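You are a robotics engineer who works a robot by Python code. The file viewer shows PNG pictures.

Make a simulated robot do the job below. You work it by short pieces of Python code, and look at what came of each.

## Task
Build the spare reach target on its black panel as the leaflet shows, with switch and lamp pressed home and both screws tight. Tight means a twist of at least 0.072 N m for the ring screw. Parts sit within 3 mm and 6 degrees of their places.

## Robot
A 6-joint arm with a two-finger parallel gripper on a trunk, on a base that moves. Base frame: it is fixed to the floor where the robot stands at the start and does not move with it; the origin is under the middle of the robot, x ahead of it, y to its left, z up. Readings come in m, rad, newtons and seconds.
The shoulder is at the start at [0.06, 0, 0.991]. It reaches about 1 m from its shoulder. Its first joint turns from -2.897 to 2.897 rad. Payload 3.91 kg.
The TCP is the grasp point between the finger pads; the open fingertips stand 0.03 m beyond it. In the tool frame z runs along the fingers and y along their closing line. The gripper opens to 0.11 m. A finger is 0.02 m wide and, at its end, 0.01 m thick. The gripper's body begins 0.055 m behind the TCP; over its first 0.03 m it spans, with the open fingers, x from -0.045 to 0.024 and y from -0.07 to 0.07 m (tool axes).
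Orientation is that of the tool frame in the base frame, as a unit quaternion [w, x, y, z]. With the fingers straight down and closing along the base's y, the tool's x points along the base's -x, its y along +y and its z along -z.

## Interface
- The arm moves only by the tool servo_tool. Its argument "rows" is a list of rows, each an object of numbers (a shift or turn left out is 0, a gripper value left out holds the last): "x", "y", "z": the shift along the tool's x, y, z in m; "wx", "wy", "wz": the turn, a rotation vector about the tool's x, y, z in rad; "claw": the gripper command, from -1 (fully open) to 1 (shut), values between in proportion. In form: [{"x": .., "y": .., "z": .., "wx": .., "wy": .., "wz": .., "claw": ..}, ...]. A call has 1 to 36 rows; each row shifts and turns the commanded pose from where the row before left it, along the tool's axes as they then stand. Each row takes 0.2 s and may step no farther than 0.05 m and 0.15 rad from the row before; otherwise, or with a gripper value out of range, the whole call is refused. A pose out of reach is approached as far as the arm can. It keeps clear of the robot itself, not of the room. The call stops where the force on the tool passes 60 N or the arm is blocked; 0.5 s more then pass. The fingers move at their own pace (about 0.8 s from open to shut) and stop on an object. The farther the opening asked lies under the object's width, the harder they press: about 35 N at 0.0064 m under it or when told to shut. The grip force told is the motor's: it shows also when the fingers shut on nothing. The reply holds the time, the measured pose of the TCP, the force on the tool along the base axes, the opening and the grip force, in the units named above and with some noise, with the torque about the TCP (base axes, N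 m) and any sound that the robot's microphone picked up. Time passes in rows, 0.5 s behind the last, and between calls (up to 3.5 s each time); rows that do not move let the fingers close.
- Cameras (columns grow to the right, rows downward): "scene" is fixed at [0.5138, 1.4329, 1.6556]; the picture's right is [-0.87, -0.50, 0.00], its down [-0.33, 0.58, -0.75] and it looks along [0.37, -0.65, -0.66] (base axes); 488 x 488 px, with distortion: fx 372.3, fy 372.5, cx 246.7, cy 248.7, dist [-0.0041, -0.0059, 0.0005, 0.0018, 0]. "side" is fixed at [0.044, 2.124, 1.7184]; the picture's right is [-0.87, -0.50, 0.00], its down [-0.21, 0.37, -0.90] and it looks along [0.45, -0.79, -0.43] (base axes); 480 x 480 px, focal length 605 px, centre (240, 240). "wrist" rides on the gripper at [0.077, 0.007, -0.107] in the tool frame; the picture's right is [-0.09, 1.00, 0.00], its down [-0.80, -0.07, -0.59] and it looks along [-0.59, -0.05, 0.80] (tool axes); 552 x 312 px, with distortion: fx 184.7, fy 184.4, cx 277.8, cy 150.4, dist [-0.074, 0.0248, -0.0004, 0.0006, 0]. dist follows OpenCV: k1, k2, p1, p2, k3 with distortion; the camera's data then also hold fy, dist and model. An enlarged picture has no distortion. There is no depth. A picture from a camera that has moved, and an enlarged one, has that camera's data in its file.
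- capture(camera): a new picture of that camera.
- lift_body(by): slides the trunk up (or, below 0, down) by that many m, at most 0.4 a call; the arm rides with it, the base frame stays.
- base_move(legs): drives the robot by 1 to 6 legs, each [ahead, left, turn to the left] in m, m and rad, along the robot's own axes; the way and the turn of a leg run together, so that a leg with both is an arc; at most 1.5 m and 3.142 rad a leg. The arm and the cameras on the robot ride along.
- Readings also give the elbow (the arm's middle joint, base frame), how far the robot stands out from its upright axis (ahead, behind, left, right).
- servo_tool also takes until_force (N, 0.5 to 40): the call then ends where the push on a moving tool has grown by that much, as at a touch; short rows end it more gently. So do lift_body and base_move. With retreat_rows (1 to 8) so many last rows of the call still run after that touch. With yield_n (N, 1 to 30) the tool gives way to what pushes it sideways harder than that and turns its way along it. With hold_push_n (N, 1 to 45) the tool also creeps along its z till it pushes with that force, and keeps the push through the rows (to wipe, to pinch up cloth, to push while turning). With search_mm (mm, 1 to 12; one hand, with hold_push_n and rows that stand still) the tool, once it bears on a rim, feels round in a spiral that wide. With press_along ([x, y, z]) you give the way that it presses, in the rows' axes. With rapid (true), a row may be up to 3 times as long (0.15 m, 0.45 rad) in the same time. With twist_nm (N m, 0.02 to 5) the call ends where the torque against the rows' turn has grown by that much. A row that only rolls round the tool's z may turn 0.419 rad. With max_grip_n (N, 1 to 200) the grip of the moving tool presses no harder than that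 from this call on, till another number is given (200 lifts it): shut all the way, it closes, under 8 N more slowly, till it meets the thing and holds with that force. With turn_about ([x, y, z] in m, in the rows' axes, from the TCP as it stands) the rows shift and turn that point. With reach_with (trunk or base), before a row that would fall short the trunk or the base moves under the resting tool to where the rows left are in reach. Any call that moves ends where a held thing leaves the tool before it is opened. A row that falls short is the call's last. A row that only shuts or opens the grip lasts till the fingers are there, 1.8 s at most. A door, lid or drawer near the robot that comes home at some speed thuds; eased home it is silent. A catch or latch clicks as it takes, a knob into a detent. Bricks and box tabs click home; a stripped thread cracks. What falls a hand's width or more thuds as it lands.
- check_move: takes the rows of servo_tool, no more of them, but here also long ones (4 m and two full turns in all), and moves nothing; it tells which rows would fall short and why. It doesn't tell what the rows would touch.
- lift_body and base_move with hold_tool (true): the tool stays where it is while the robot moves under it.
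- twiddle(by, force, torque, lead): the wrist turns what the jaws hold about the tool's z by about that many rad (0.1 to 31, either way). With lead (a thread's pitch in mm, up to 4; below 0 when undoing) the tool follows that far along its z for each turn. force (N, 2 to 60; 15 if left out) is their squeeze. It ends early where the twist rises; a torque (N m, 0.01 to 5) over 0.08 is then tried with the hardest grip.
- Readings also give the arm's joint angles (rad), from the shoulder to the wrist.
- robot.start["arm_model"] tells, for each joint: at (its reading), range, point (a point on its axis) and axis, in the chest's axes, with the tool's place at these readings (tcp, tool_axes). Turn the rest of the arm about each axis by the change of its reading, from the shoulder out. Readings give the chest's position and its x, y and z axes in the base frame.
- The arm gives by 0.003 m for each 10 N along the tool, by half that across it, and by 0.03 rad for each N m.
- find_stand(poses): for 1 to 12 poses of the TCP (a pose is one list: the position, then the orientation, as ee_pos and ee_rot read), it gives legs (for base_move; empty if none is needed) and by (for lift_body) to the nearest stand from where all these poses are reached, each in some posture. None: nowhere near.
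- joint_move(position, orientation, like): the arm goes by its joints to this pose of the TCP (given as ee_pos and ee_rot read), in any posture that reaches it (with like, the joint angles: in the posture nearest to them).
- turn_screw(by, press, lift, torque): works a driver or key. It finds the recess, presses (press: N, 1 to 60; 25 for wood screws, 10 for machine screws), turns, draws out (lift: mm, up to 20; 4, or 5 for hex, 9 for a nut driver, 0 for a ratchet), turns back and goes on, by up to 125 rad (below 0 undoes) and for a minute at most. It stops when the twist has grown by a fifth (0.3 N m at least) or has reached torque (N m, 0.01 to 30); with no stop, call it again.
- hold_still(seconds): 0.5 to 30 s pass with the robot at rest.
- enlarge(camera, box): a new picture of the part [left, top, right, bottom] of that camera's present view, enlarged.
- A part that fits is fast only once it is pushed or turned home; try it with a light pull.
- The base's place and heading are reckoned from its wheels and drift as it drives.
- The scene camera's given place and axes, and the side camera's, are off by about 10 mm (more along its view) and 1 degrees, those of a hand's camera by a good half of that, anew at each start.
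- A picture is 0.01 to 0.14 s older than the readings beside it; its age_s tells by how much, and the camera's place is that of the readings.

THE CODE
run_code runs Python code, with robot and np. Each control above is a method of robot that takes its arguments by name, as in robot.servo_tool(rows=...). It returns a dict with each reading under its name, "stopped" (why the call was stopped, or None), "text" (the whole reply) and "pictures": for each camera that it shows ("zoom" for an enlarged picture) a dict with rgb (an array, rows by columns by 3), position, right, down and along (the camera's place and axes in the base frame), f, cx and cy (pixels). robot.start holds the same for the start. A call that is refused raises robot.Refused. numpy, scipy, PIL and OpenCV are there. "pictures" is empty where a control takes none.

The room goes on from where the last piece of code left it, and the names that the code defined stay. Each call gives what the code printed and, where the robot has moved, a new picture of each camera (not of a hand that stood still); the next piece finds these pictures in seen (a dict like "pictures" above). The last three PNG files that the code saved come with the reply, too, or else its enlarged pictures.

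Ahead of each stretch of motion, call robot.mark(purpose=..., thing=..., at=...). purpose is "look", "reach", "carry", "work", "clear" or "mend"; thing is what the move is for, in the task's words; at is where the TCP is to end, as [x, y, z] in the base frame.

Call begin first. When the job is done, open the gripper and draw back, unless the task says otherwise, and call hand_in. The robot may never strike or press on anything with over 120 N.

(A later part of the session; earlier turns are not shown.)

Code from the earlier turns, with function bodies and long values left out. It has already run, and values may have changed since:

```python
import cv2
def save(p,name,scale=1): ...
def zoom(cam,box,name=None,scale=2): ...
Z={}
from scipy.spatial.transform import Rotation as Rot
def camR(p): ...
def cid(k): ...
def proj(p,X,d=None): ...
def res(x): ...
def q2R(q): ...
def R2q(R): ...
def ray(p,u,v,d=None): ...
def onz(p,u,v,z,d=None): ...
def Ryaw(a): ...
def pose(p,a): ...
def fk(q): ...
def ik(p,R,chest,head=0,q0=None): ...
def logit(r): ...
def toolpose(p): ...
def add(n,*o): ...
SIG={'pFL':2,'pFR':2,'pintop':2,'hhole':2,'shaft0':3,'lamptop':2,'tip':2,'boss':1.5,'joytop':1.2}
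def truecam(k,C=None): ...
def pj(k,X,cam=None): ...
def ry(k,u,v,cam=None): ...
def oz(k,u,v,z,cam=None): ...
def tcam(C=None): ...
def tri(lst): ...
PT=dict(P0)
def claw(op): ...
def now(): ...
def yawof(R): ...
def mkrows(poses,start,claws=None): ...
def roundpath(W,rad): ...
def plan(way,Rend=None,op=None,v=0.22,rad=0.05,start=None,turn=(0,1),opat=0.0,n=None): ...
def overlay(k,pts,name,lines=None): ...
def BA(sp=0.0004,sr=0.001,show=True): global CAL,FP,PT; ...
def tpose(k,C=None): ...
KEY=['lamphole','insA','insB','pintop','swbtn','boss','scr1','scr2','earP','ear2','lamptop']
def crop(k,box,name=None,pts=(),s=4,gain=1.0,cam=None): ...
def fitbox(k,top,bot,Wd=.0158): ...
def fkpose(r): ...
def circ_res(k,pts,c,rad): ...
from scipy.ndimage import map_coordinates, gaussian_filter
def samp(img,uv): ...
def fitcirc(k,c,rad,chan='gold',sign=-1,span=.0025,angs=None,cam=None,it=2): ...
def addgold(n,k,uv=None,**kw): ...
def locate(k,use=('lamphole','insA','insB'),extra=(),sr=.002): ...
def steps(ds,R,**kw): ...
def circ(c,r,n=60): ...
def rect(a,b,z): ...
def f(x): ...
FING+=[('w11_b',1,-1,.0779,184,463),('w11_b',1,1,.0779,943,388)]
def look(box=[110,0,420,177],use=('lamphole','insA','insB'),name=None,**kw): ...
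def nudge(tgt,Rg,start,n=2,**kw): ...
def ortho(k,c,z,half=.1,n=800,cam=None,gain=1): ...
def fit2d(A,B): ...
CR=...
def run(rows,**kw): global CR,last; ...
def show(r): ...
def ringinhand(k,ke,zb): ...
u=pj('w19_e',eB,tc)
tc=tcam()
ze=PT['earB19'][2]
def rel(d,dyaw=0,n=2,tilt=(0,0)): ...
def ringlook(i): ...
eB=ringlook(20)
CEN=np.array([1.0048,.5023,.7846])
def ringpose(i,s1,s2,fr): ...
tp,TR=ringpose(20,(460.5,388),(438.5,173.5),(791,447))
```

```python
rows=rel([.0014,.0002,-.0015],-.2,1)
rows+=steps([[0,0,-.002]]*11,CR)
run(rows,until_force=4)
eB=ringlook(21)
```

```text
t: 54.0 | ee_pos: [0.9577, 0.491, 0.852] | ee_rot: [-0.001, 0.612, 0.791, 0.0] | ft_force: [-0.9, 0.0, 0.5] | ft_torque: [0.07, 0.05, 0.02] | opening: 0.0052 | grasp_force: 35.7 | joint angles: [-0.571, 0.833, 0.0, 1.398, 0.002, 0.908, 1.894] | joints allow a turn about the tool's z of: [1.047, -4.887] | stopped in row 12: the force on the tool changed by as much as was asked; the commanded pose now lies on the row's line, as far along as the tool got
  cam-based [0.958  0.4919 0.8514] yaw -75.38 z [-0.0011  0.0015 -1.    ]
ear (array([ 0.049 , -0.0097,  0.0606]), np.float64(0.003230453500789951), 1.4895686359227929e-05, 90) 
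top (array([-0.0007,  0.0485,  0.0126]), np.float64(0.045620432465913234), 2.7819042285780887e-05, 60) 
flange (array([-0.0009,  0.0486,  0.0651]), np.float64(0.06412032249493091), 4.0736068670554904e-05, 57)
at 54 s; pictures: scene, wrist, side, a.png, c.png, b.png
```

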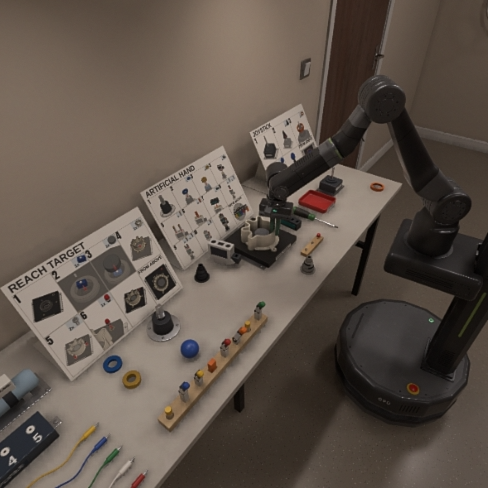

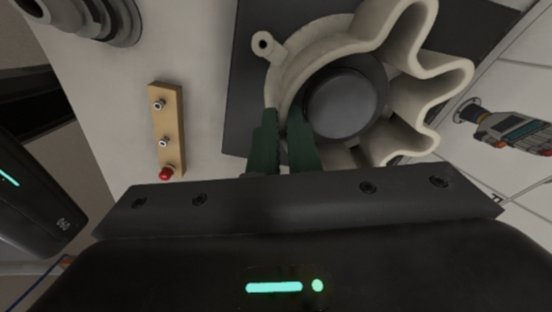

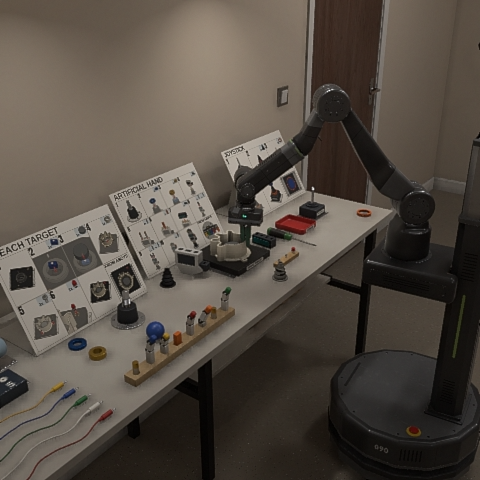

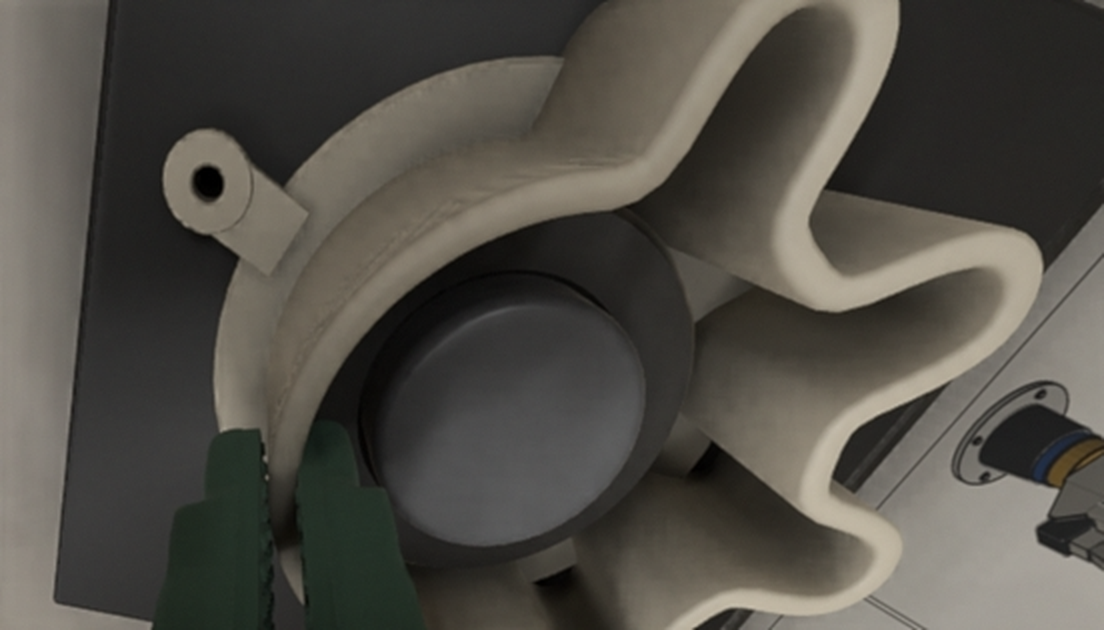

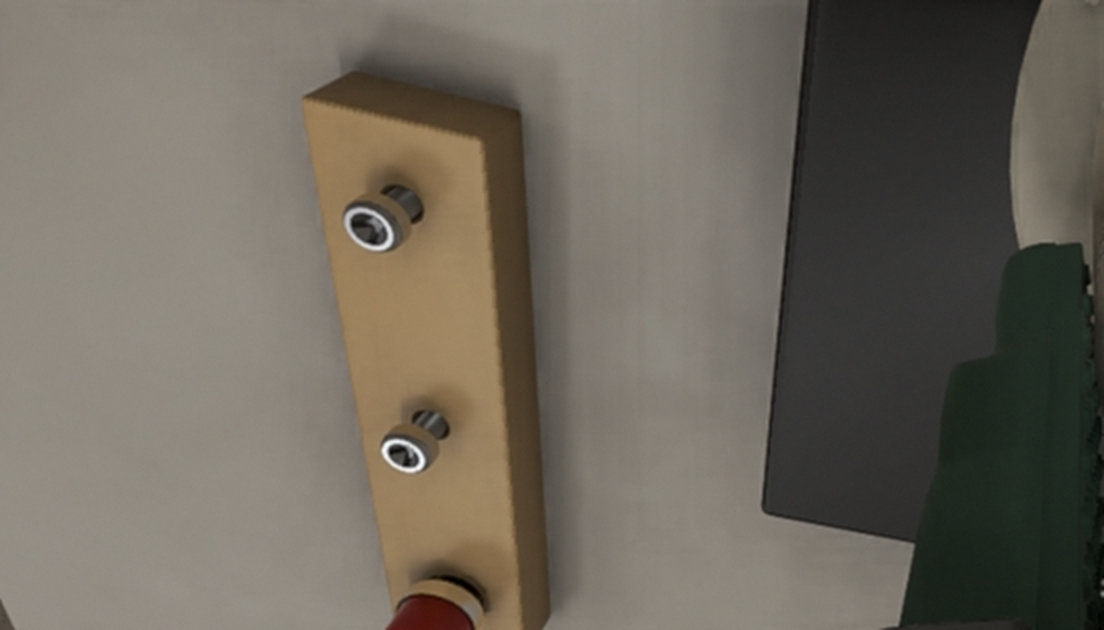

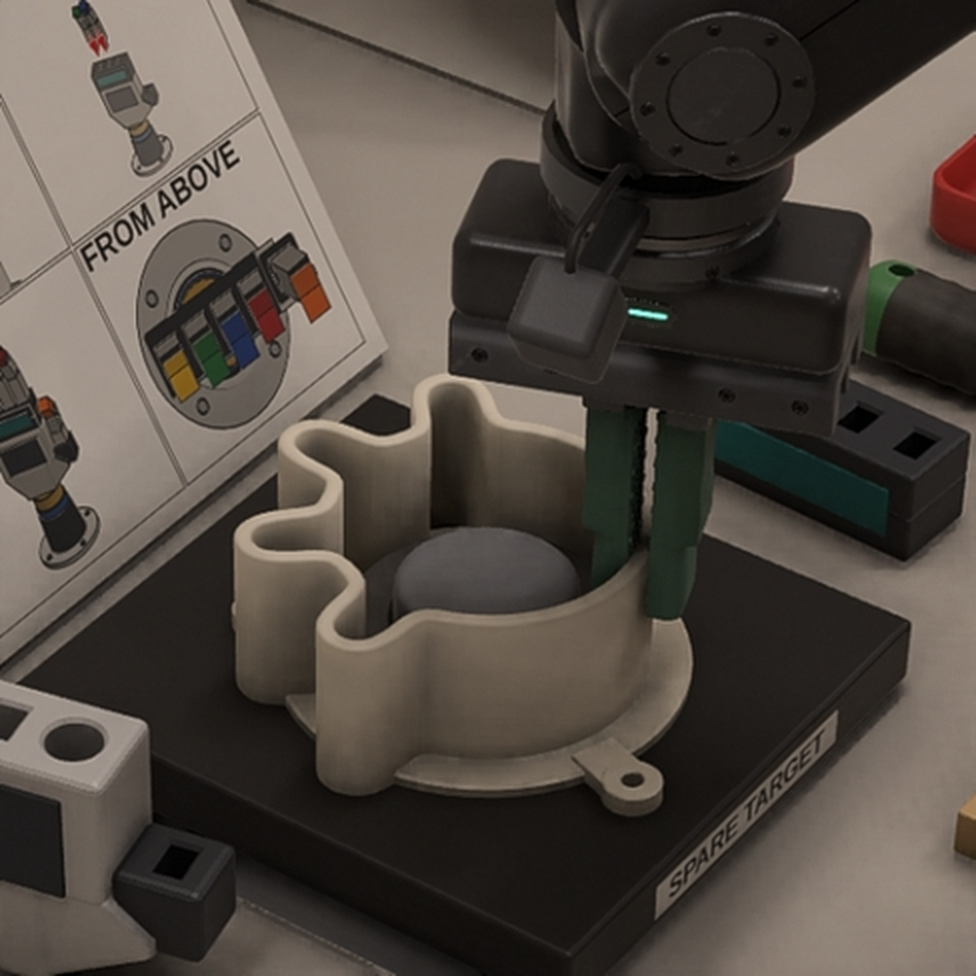

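```python
tp,TR=ringpose(21,(403.5,455),(368.5,229),(761,513))
crop('w21_e',[330,220,560,440],'a.png',list(circ(PT['insB'],.0034,24))+[PT['insB']],s=4,gain=2.5)
# screw geometry
S=PT['scr1']
pts=[S+[0,0,-d] for d in(0,.002,.004,.006,.008,.010,.012)]
save(np.hstack([crop('sc_drv',[345,635,420,715],None,pts,s=7),crop('sd_drv',[340,575,415,655],None,pts,s=7)]),'b.png')
crop('w2_strip',[600,330,740,430],'c.png',pts+list(circ(S-[0,0,.001],.0047,24))+list(circ(S-[0,0,.004],.0047,24)),s=7);
```

```text
located [0.9592 0.4911 0.8509] yaw -75.42 [-0.0004  0.001  -1.    ] tip [0.9591 0.4911 0.8209] res [-0.7118 -0.4222  0.6391  0.254   0.1092  0.2031]
earB [0.9374 0.5361 0.7904] need [-0.0011 -0.0007 -0.0058] 
centre [1.0054 0.5032 0.7869] need [-0.0006 -0.0009 -0.0023]
boss (array([1.0048, 0.5028, 0.8014]), np.float64(0.04397966123920326), 0.0002046631591576982, 70)
at 54 s; pictures: a.png, b.png, c.png
```

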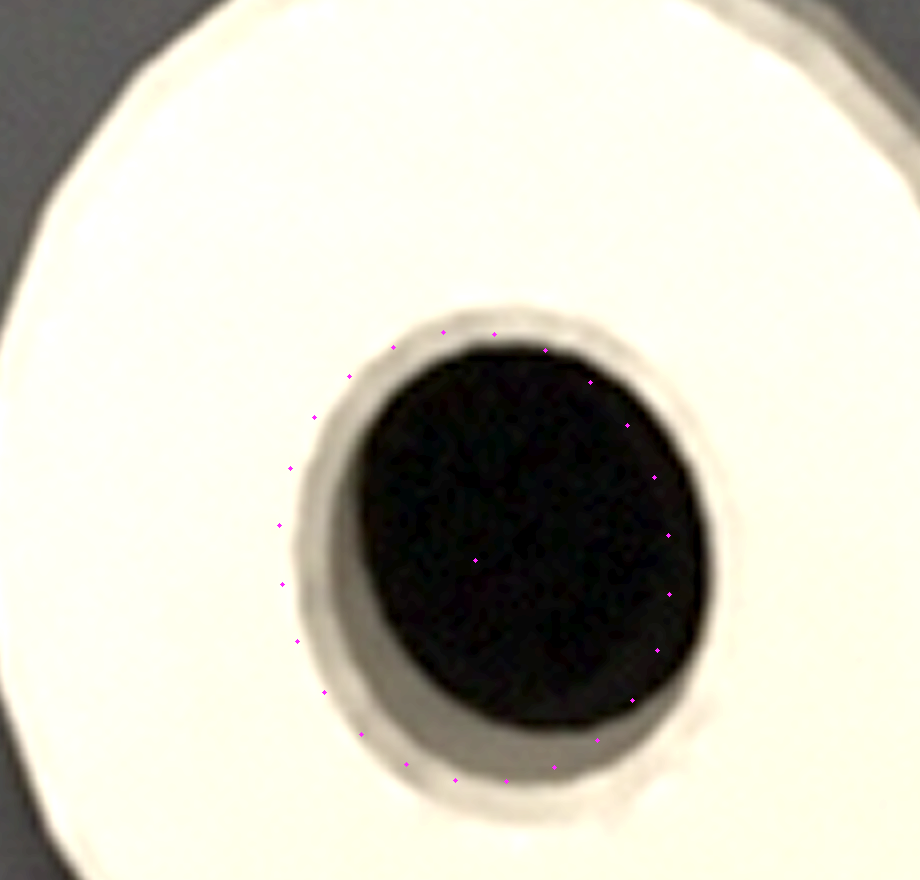

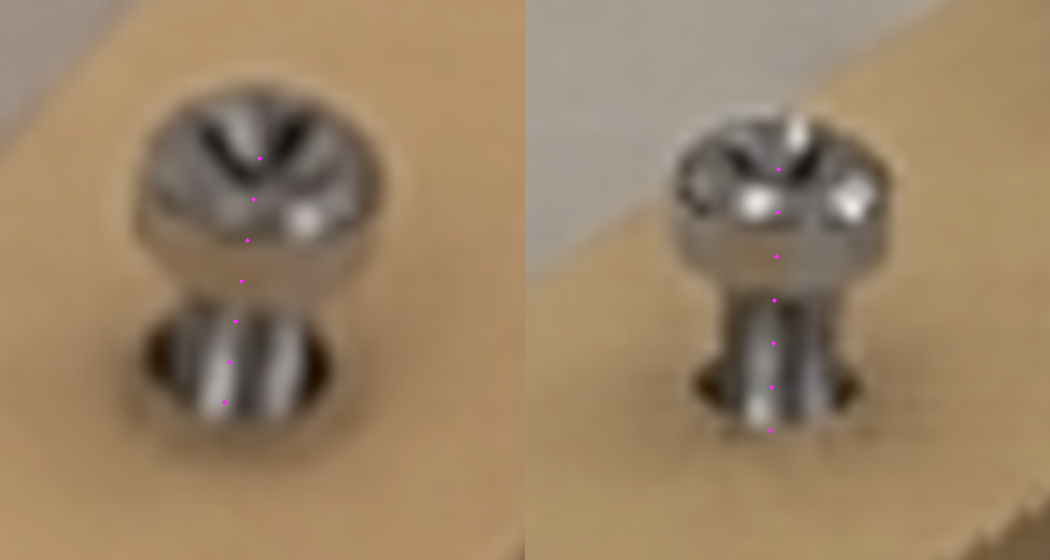

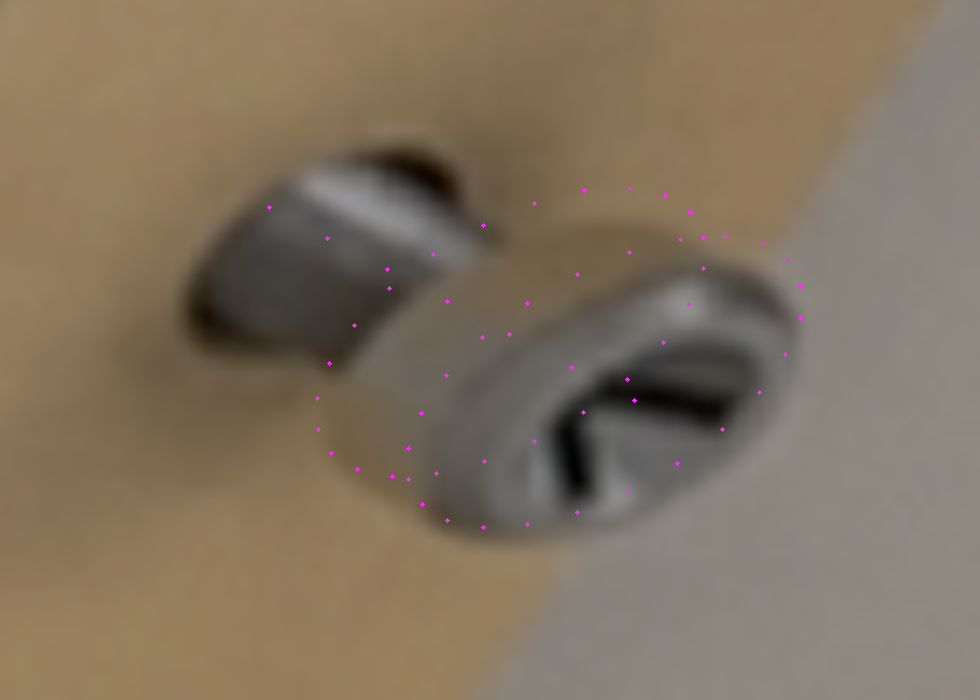

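```python
ims=[zoom('wrist',[225,15,317,67])['rgb'].astype(float) for i in range(4)]
im=gaussian_filter(np.mean(ims,0).mean(2),.9)
a=cv2.resize(im,None,fx=8,fy=8,interpolation=cv2.INTER_CUBIC)[220*4:440*4,330*4:560*4]
save(np.clip(a*14,0,255),'a.png')
print(tri([('sc_r21',632.5,779.5),('w21_r',208,180)]),PT['insB'])
save(np.hstack([crop('sc_r21',[580,740,680,830],None,[PT['insB']+[0,0,.0065]],s=5),crop('sd_r21',[550,680,650,770],None,[PT['insB']+[0,0,.0065]],s=5)]),'b.png')
```

```text
[0.937  0.5368 0.7917] [0.9363 0.5354 0.7846]
at 54 s; pictures: a.png, b.png
```

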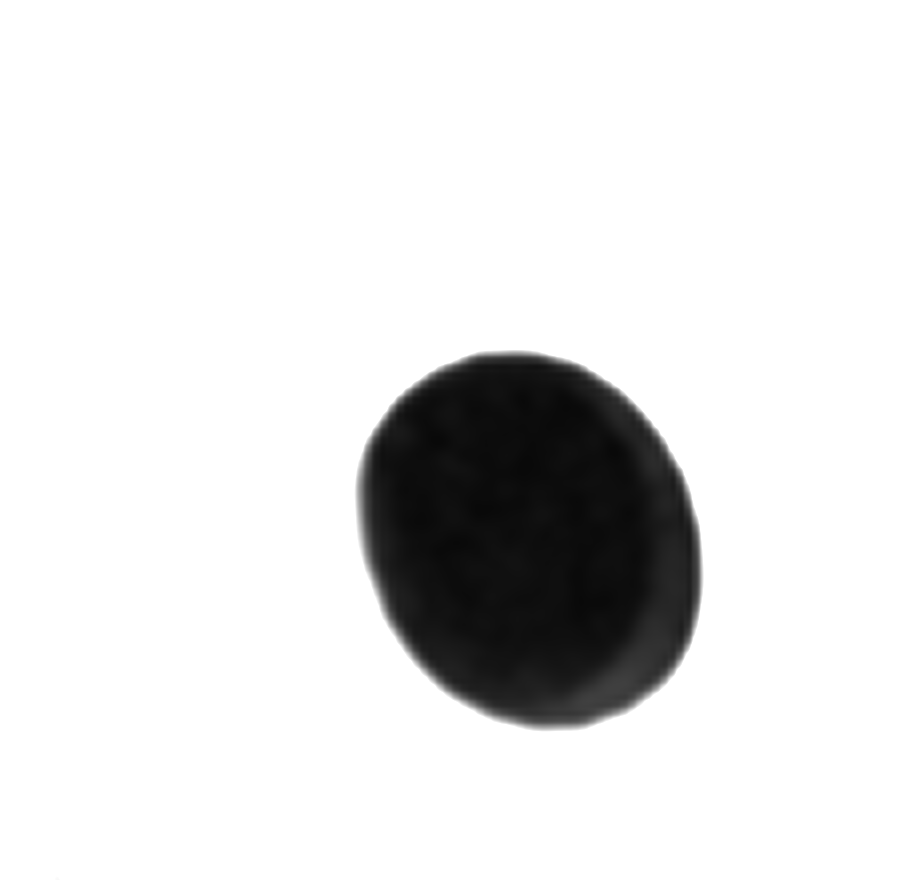

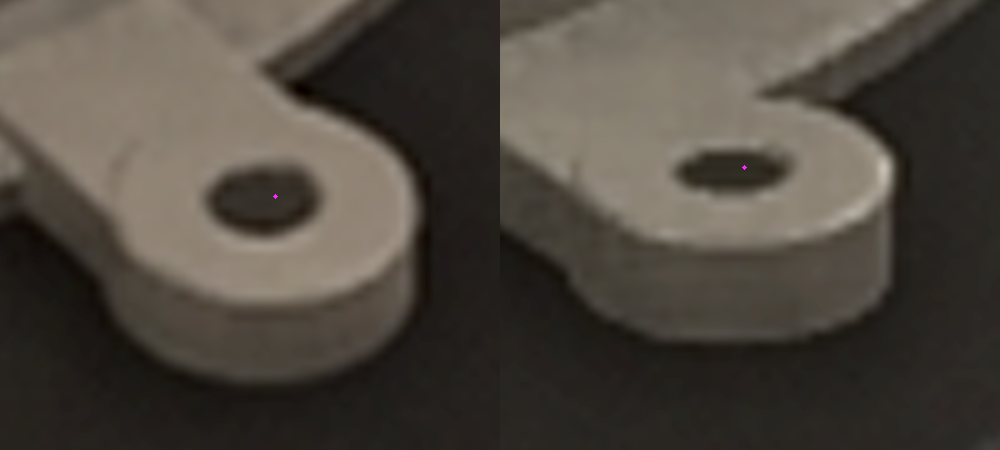

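```python
run(rel([-.0008,-.0006,0],0,1)+[{}])
eB=ringlook(22)
ims=[zoom('wrist',[225,15,317,67])['rgb'].astype(float) for i in range(4)]
im=gaussian_filter(np.mean(ims,0).mean(2),.9)
a=cv2.resize(im,None,fx=4,fy=4,interpolation=cv2.INTER_CUBIC)[220*2:440*2,330*2:560*2]
save(np.clip(a*14,0,255),'a.png')
save(np.hstack([crop('sc_r22',[580,740,680,830],None,[PT['insB']+[0,0,.0065]],s=5),crop('sd_r22',[550,680,650,770],None,[PT['insB']+[0,0,.0065]],s=5)]),'b.png')
```

```text
t: 54.4 | ee_pos: [0.9573, 0.4894, 0.8525] | ee_rot: [0.0, 0.611, 0.792, -0.001] | ft_force: [0.3, -0.1, -1.3] | ft_torque: [0.02, 0.05, 0.04] | opening: 0.0052 | grasp_force: 34.9 | joint angles: [-0.571, 0.831, 0.0, 1.4, 0.002, 0.911, 1.892] | joints allow a turn about the tool's z of: [1.047, -4.887]
  cam-based [0.9579 0.4902 0.8509] yaw -75.37 z [-0.0007 -0.0006 -1.    ]
ear (array([ 0.049 , -0.0097,  0.0606]), np.float64(0.003228136747433829), 1.2376710663319782e-05, 90) 
top (array([-0.0008,  0.0486,  0.0126]), np.float64(0.04582760094541645), 3.215671248649882e-05, 60) 
flange (array([-0.0009,  0.0486,  0.0651]), np.float64(0.0641938021550984), 3.7579204761550855e-05, 57)
at 54 s; pictures: scene, wrist, side, c.png, a.png, b.png
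```

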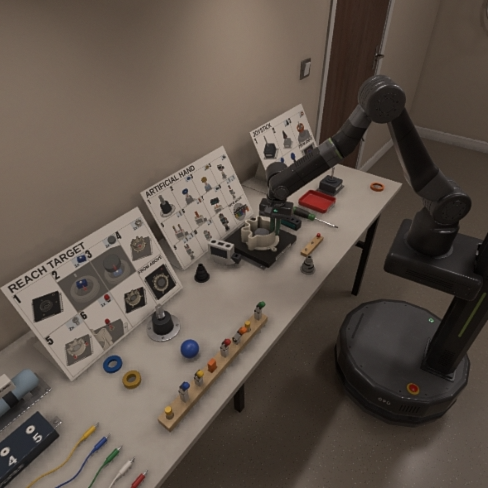

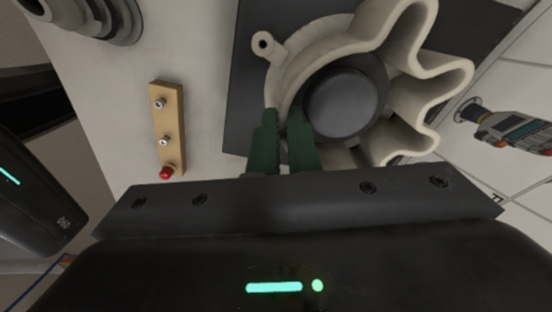

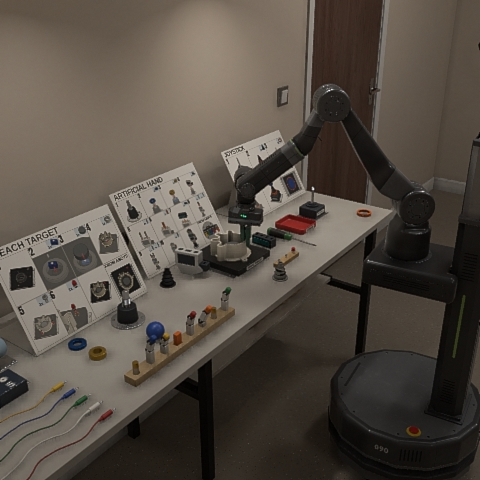

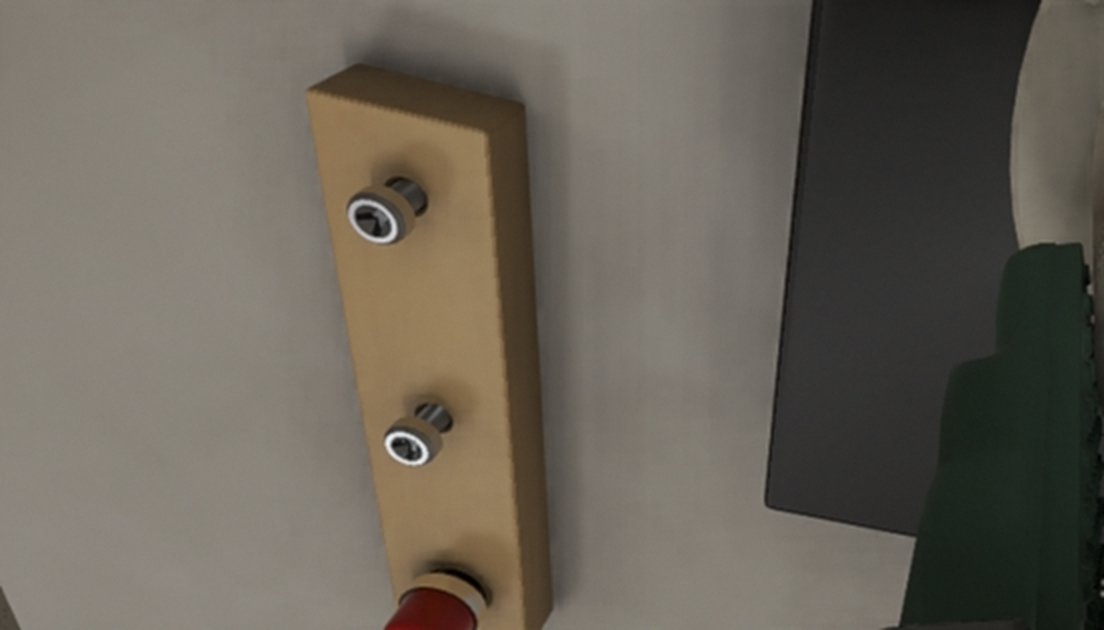

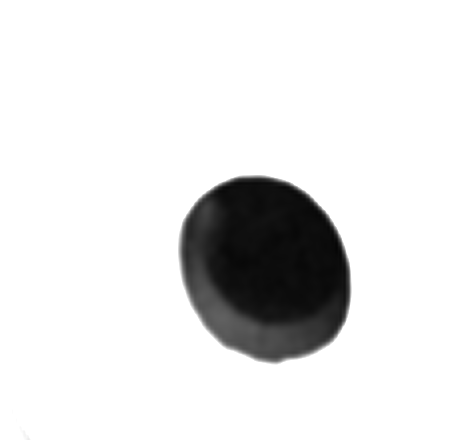

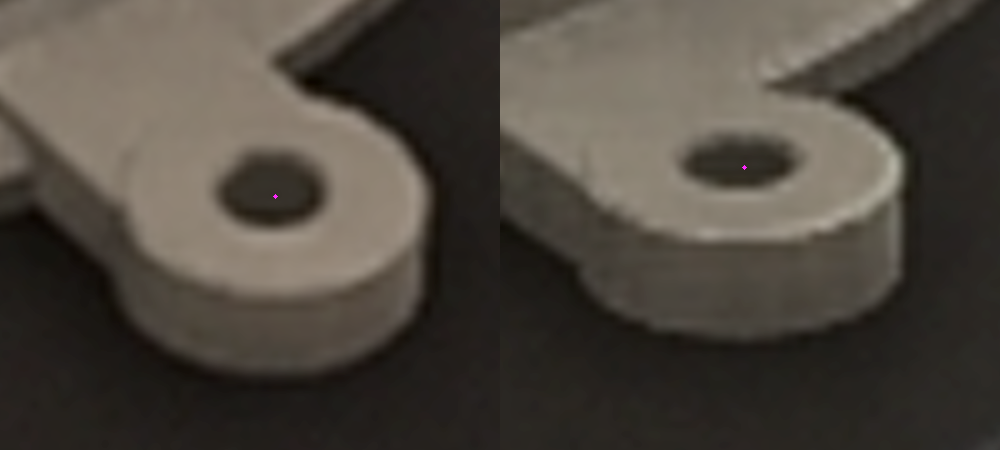

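```python
def onx(k,u,v,x):
    c,r=ry(k,u,v,tc); return c+r*(x-c[0])/r[0]
for uv in [(235,120),(185,255),(115,273),(45,470),(0,560)]: print(onx('w2_f',*uv,.008)+[0,.01995,0])
tp,TR=now()
robot.mark(purpose='clear',thing='ring',at=(tp+[0,0,.04]).tolist())
run([dict(claw=claw(.016))])
S=PT['scr2']; tgt=S+[0,0,.03+.012]
robot.mark(purpose='reach',thing='screw',at=(S+[0,0,.026]).tolist())
rows=plan([tp+[0,0,.055],tgt+[0,0,.07],tgt],Ryaw(np.radians(-10)),op=.02,opat=.25,rad=.03,start=(tp,CR),turn=(.13,.9),v=.2)
run(rows)
Z['w23_s']=zoom('wrist',[232,80,324,132],'a.png'); Z['w23_all']=zoom('wrist',[150,50,400,192],'c.png'); Z['sc_r23']=zoom('scene',[222,185,302,265],'b.png'); Z['sd_r23']=zoom('side',[195,200,275,280])
```

```text
[ 0.008  -0.0104  0.0307]
[ 0.008  -0.0105  0.0058]
[ 0.008  -0.0158  0.0039]
[ 0.008  -0.0148 -0.0215]
[ 0.008  -0.0153 -0.0303]
t: 55.4 | ee_pos: [0.9573, 0.4898, 0.8526] | ee_rot: [0.0, 0.611, 0.792, -0.001] | ft_force: [-0.4, -0.2, 0.5] | mean force: [-0.05, 0.18, -0.65] | ft_torque: [0.01, 0.0, 0.04] | opening: 0.0159 | grasp_force: 0.0 | joint angles: [-0.571, 0.831, 0.0, 1.398, 0.0, 0.913, 1.894] | joints allow a turn about the tool's z of: [1.047, -4.887]
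  cam-based [0.9579 0.4905 0.851 ] yaw -75.37 z [-0.0015 -0.0017 -1.    ]
t: 58.3 | ee_pos: [0.8412, 0.4667, 0.8268] | ee_rot: [-0.002, 0.086, 0.996, -0.002] | ft_force: [0.3, -0.6, 1.0] | ft_torque: [0.0, 0.0, -0.01] | opening: 0.0203 | grasp_force: 0.1 | joint angles: [-0.674, 0.716, 0.0, 1.775, 0.002, 0.653, 0.855] | joints allow a turn about the tool's z of: [2.094, -3.84]
  cam-based [0.8412 0.4651 0.8256] yaw -9.99 z [-0.0043 -0.0007 -1.    ]
at 58 s; pictures: scene, wrist, side, a.png, c.png, b.png
```

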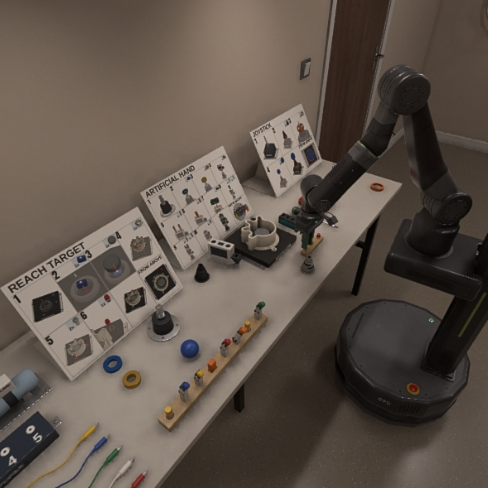

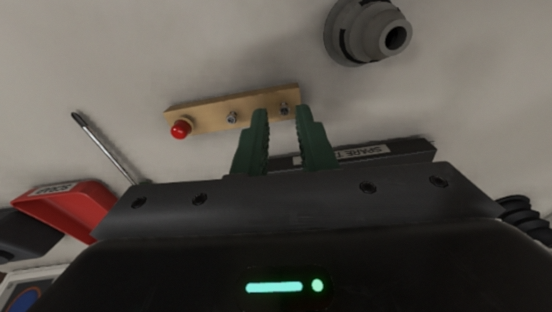

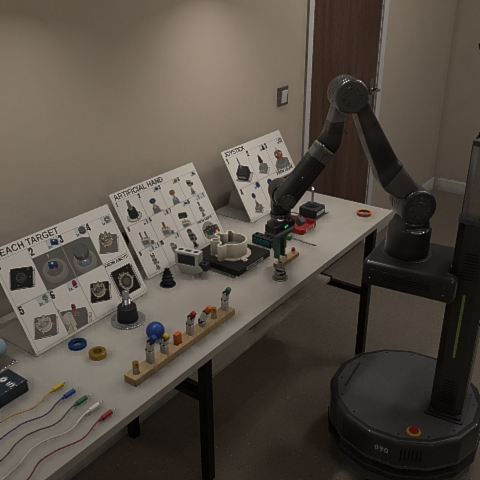

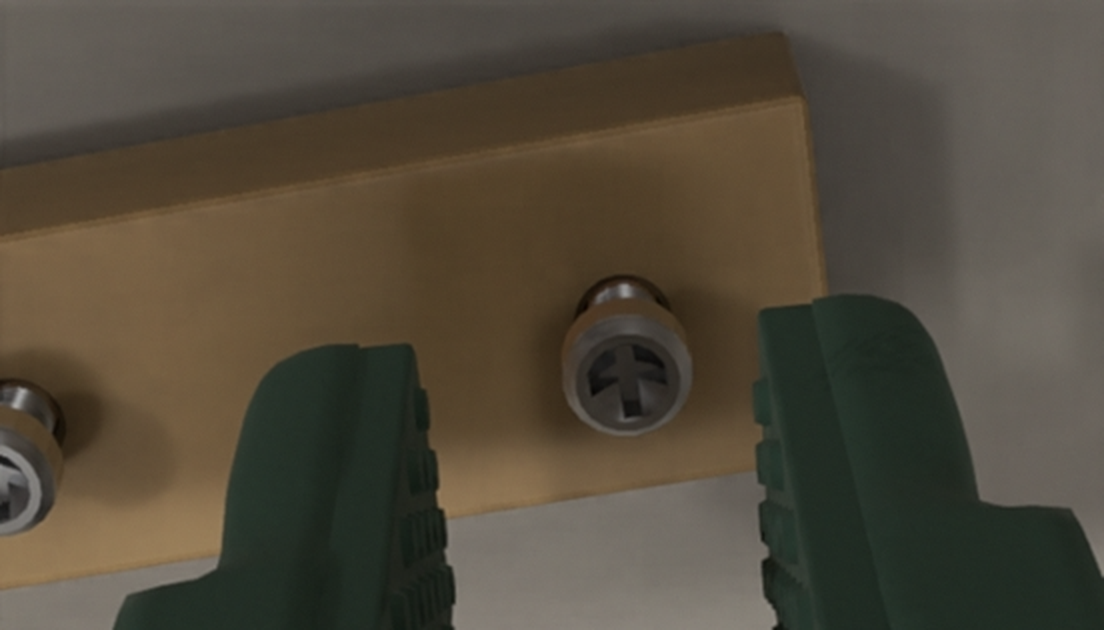

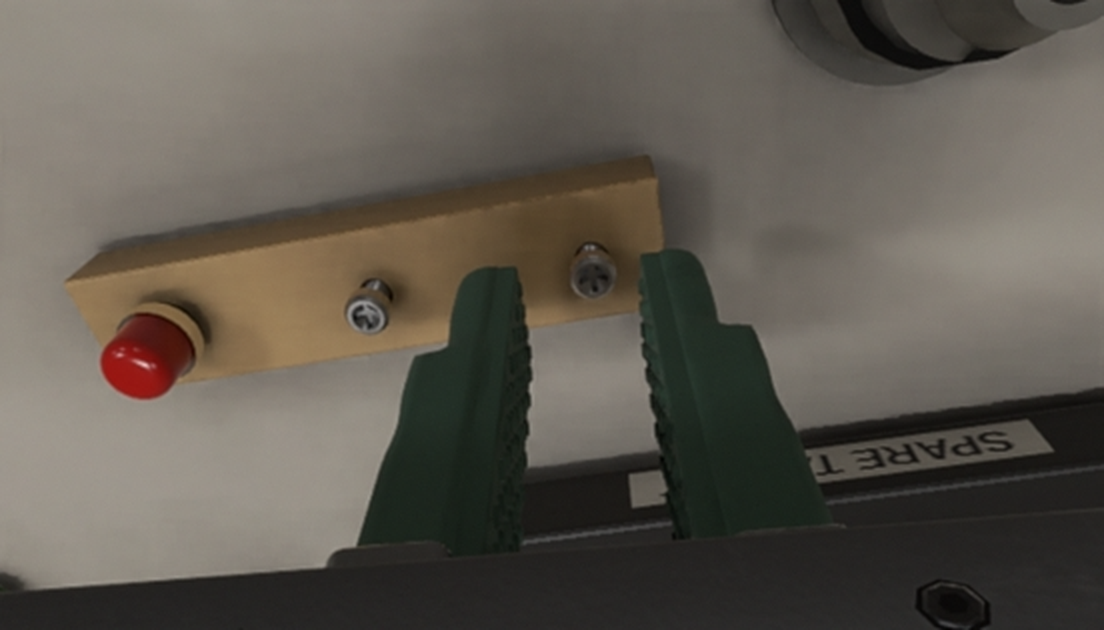

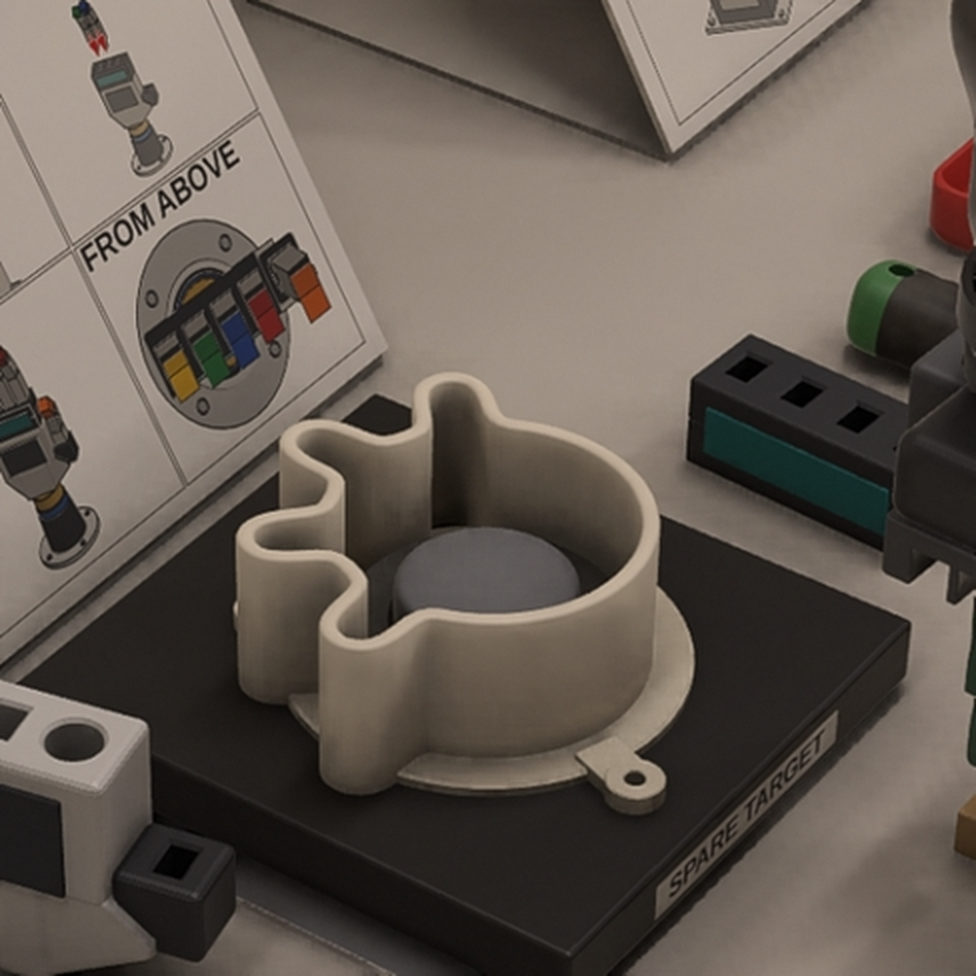

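```python
add('scr2',('w23_s',628.5,383),('w20_s',438.5,173.5)); add('scr1',('w23_all',366,315),('w20_s',460.5,388)); add('pFR',('w20_s',791,447))
add('stripA',('w23_s',806,96),('w20_s',378,51),('w19_s',397,16),('w0_b',569,252))
add('stripB',('w23_all',65,282),('w2_strip',933,24),('sc_drv',538,587),('sd_drv',531,566))
SIG['stripA']=SIG['stripB']=1.5
FING+=[('w23_s',1,-1,.0200,412,343),('w23_s',1,1,.0200,757,310)]
BA(.0008,.0025,KEY+['stripA','stripB']); tc=tcam()
tp,TR=tpose('w23_s'); S=PT['scr2']; print('screw in tool',TR.T@(S-tp))
d=S+[0,0,.03-.0040]-tp; print(d)
run(rel(d*[1,1,.4],0,1)+rel(d*[0,0,.6],0,2)+[{}])
Z['w24_s']=zoom('wrist',[232,90,324,142],'a.png'); Z['w24_all']=zoom('wrist',[150,50,400,192],'c.png'); Z['sd_s24']=zoom('side',[245,215,325,295],'b.png'); Z['sc_s24']=zoom('scene',[275,205,355,285])
```

```text
fx sc_hand2 [ 0.1132 -0.191 ]
  fx sc_hand2 [-0.045  -0.0829]
  fx sc_hand2 [-0.3156  0.3212]
  fx sd_hand2 [ 0.77   -0.5247]
  fx sd_hand2 [ 0.6429 -0.2043]
cost 26.686483406017906 n 315 fp [0.0096 0.0008]
sc [-0.0117  0.022   0.0006 -0.0164 -0.0121  0.0162] 
sd [-0.0092 -0.0011 -0.0094 -0.0047 -0.0065  0.0054] 
he [-0.0113 -0.0038  0.0074 -0.0027 -0.0048  0.0149] [0.0003 0.0002 0.0003 0.0013 0.0022 0.0011]
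w0 [ 0.0063  0.002   0.0002 -0.      0.0002  0.0079] 
w1 [ 0.0004 -0.0005 -0.0007 -0.0006 -0.001  -0.0003] 
w13 [-0.0001  0.0001  0.0005  0.0001  0.0002 -0.0006] 
w16 [-0.0001  0.0002  0.0001  0.0005 -0.     -0.0018] 
w19 [ 0.0004 -0.0005 -0.0004  0.     -0.0008  0.0001] 
w2 [-0.0004 -0.      0.0002  0.0005  0.0012  0.0014] 
w20 [ 0.0003  0.0002 -0.0002  0.     -0.0003 -0.0002] 
w23 [-0.0005  0.0006 -0.0001 -0.0002  0.0002  0.0001] 
w4 [ 0.0007 -0.      0.0005  0.0001 -0.0005  0.0003] 
w5 [-0.0007 -0.0001  0.     -0.      0.0003  0.0001] 
lamphole [1.0831 0.4337 0.7849] [0.0004 0.0004 0.0005]
insA [1.0036 0.426  0.7849] [0.0004 0.0004 0.0005]
insB [0.9363 0.5351 0.7849] [0.0004 0.0004 0.0005]
pintop [1.0719 0.5206 0.798 ] [0.0005 0.0005 0.0007]
swbtn [1.0642 0.3395 0.777 ] [0.0004 0.0004 0.0005]
boss [1.0043 0.5026 0.8018] [0.0015 0.0026 0.0019]
scr1 [0.8357 0.4223 0.7846] [0.0004 0.0004 0.0005]
scr2 [0.8404 0.4681 0.7846] [0.0004 0.0004 0.0005]
lamptop [0.8315 0.3758 0.7942] [0.0014 0.0033 0.0023]
earP [ 0.8648 -0.1002  0.7681] [0.0007 0.0008 0.0012]
ear2 [ 0.8103 -0.2264  0.7681] [0.0007 0.0008 0.0012]
stripA [0.8282 0.4842 0.7737] [0.0004 0.0004 0.0006]
stripB [0.8155 0.3607 0.7739] [0.0005 0.0005 0.0006]
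screw in tool [0.0005 0.0024 0.0409]
[-0.0003  0.0024 -0.0149]
t: 59.4 | ee_pos: [0.8404, 0.4692, 0.8117] | ee_rot: [-0.002, 0.087, 0.996, -0.002] | ft_force: [-0.1, 0.0, -0.3] | ft_torque: [-0.01, -0.01, -0.02] | opening: 0.0203 | grasp_force: 0.0 | joint angles: [-0.681, 0.749, 0.0, 1.777, 0.002, 0.616, 0.862] | joints allow a turn about the tool's z of: [2.094, -3.84]
  cam-based [0.8385 0.4684 0.8115] yaw -10.02 z [-0.0015  0.0001 -1.    ]
at 59 s; pictures: scene, wrist, side, a.png, c.png, b.png
```

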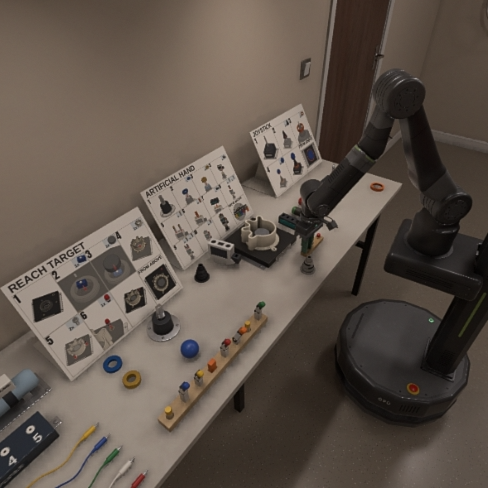

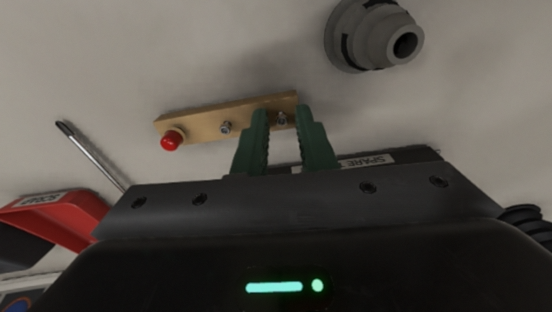

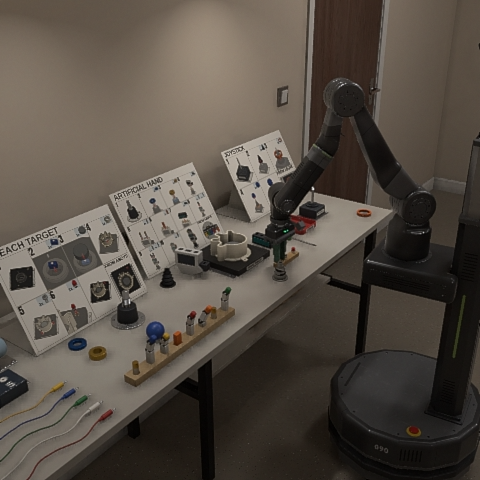

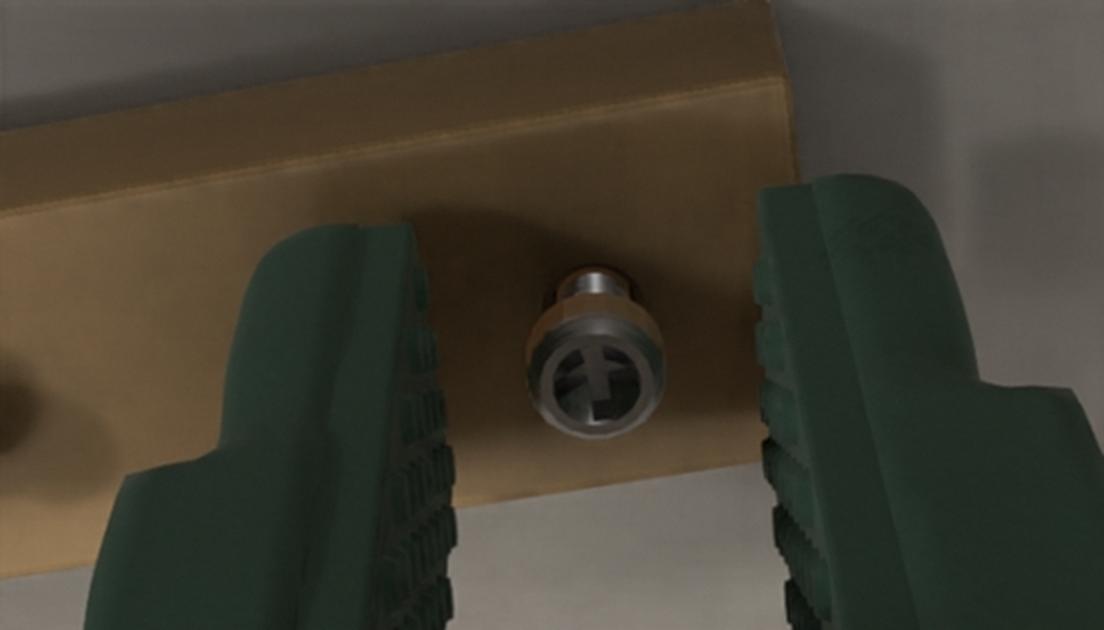

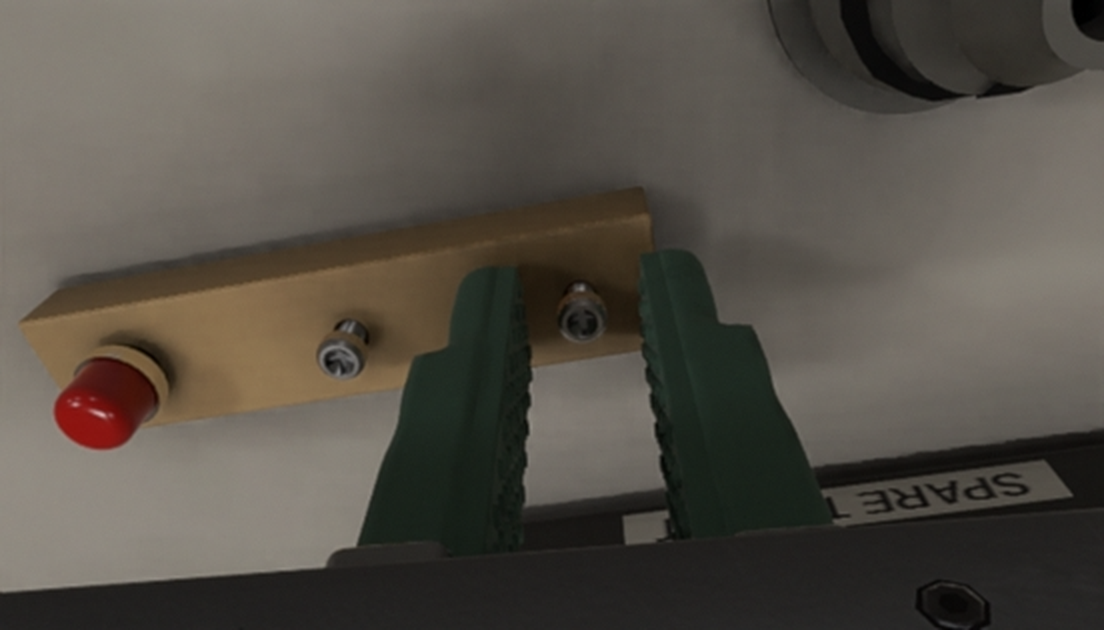

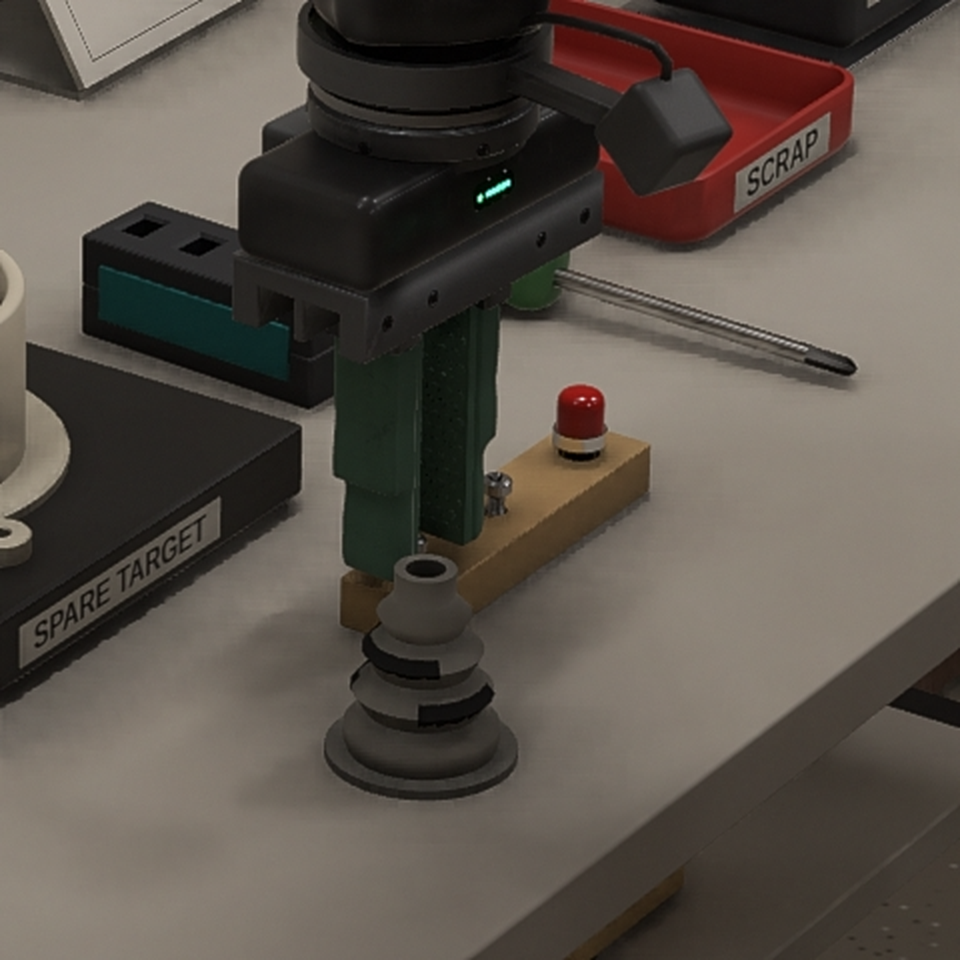

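```python
tp,TR=locate('w24_s',use=(),extra=[('w24_s',PT['scr2'],(597,383)),('w24_all',PT['scr1'],(340,361.5)),('w24_s',PT['stripA'],(789,76)),('w24_all',PT['stripB'],(19,322))])
st=TR.T@(PT['scr2']-tp); print('screw top in tool',st)
if np.hypot(*st[:2])<.0012 and abs(st[2]-.026)<.0012:
    rows=[dict(x=float(st[0]),y=0.,z=float(st[2]-.026)),dict(claw=1.0)]
    run(rows)
    Z['w25_s']=zoom('wrist',[232,90,324,142],'a.png')
```

```text
located [0.8394 0.4685 0.8113] yaw -10.05 [-0.0015 -0.0008 -1.    ] tip [0.8394 0.4684 0.7813] res [ 1.1946  0.2171 -0.3889 -1.0876 -0.9613  0.1694 -0.2455  0.0387]
screw top in tool [-0.0011 -0.0002  0.0267]
t: 60.3 | ee_pos: [0.8417, 0.4692, 0.8113] | ee_rot: [-0.002, 0.087, 0.996, -0.002] | ft_force: [0.6, 0.0, 0.0] | ft_torque: [0.0, 0.0, -0.01] | opening: 0.0079 | grasp_force: 35.2 | joint angles: [-0.679, 0.752, 0.0, 1.772, 0.0, 0.62, 0.86] | joints allow a turn about the tool's z of: [2.094, -3.84]
  cam-based [0.842  0.4704 0.8106] yaw -10.00 z [-0.003  -0.0001 -1.    ]
at 60 s; pictures: scene, wrist, side, a.png
```

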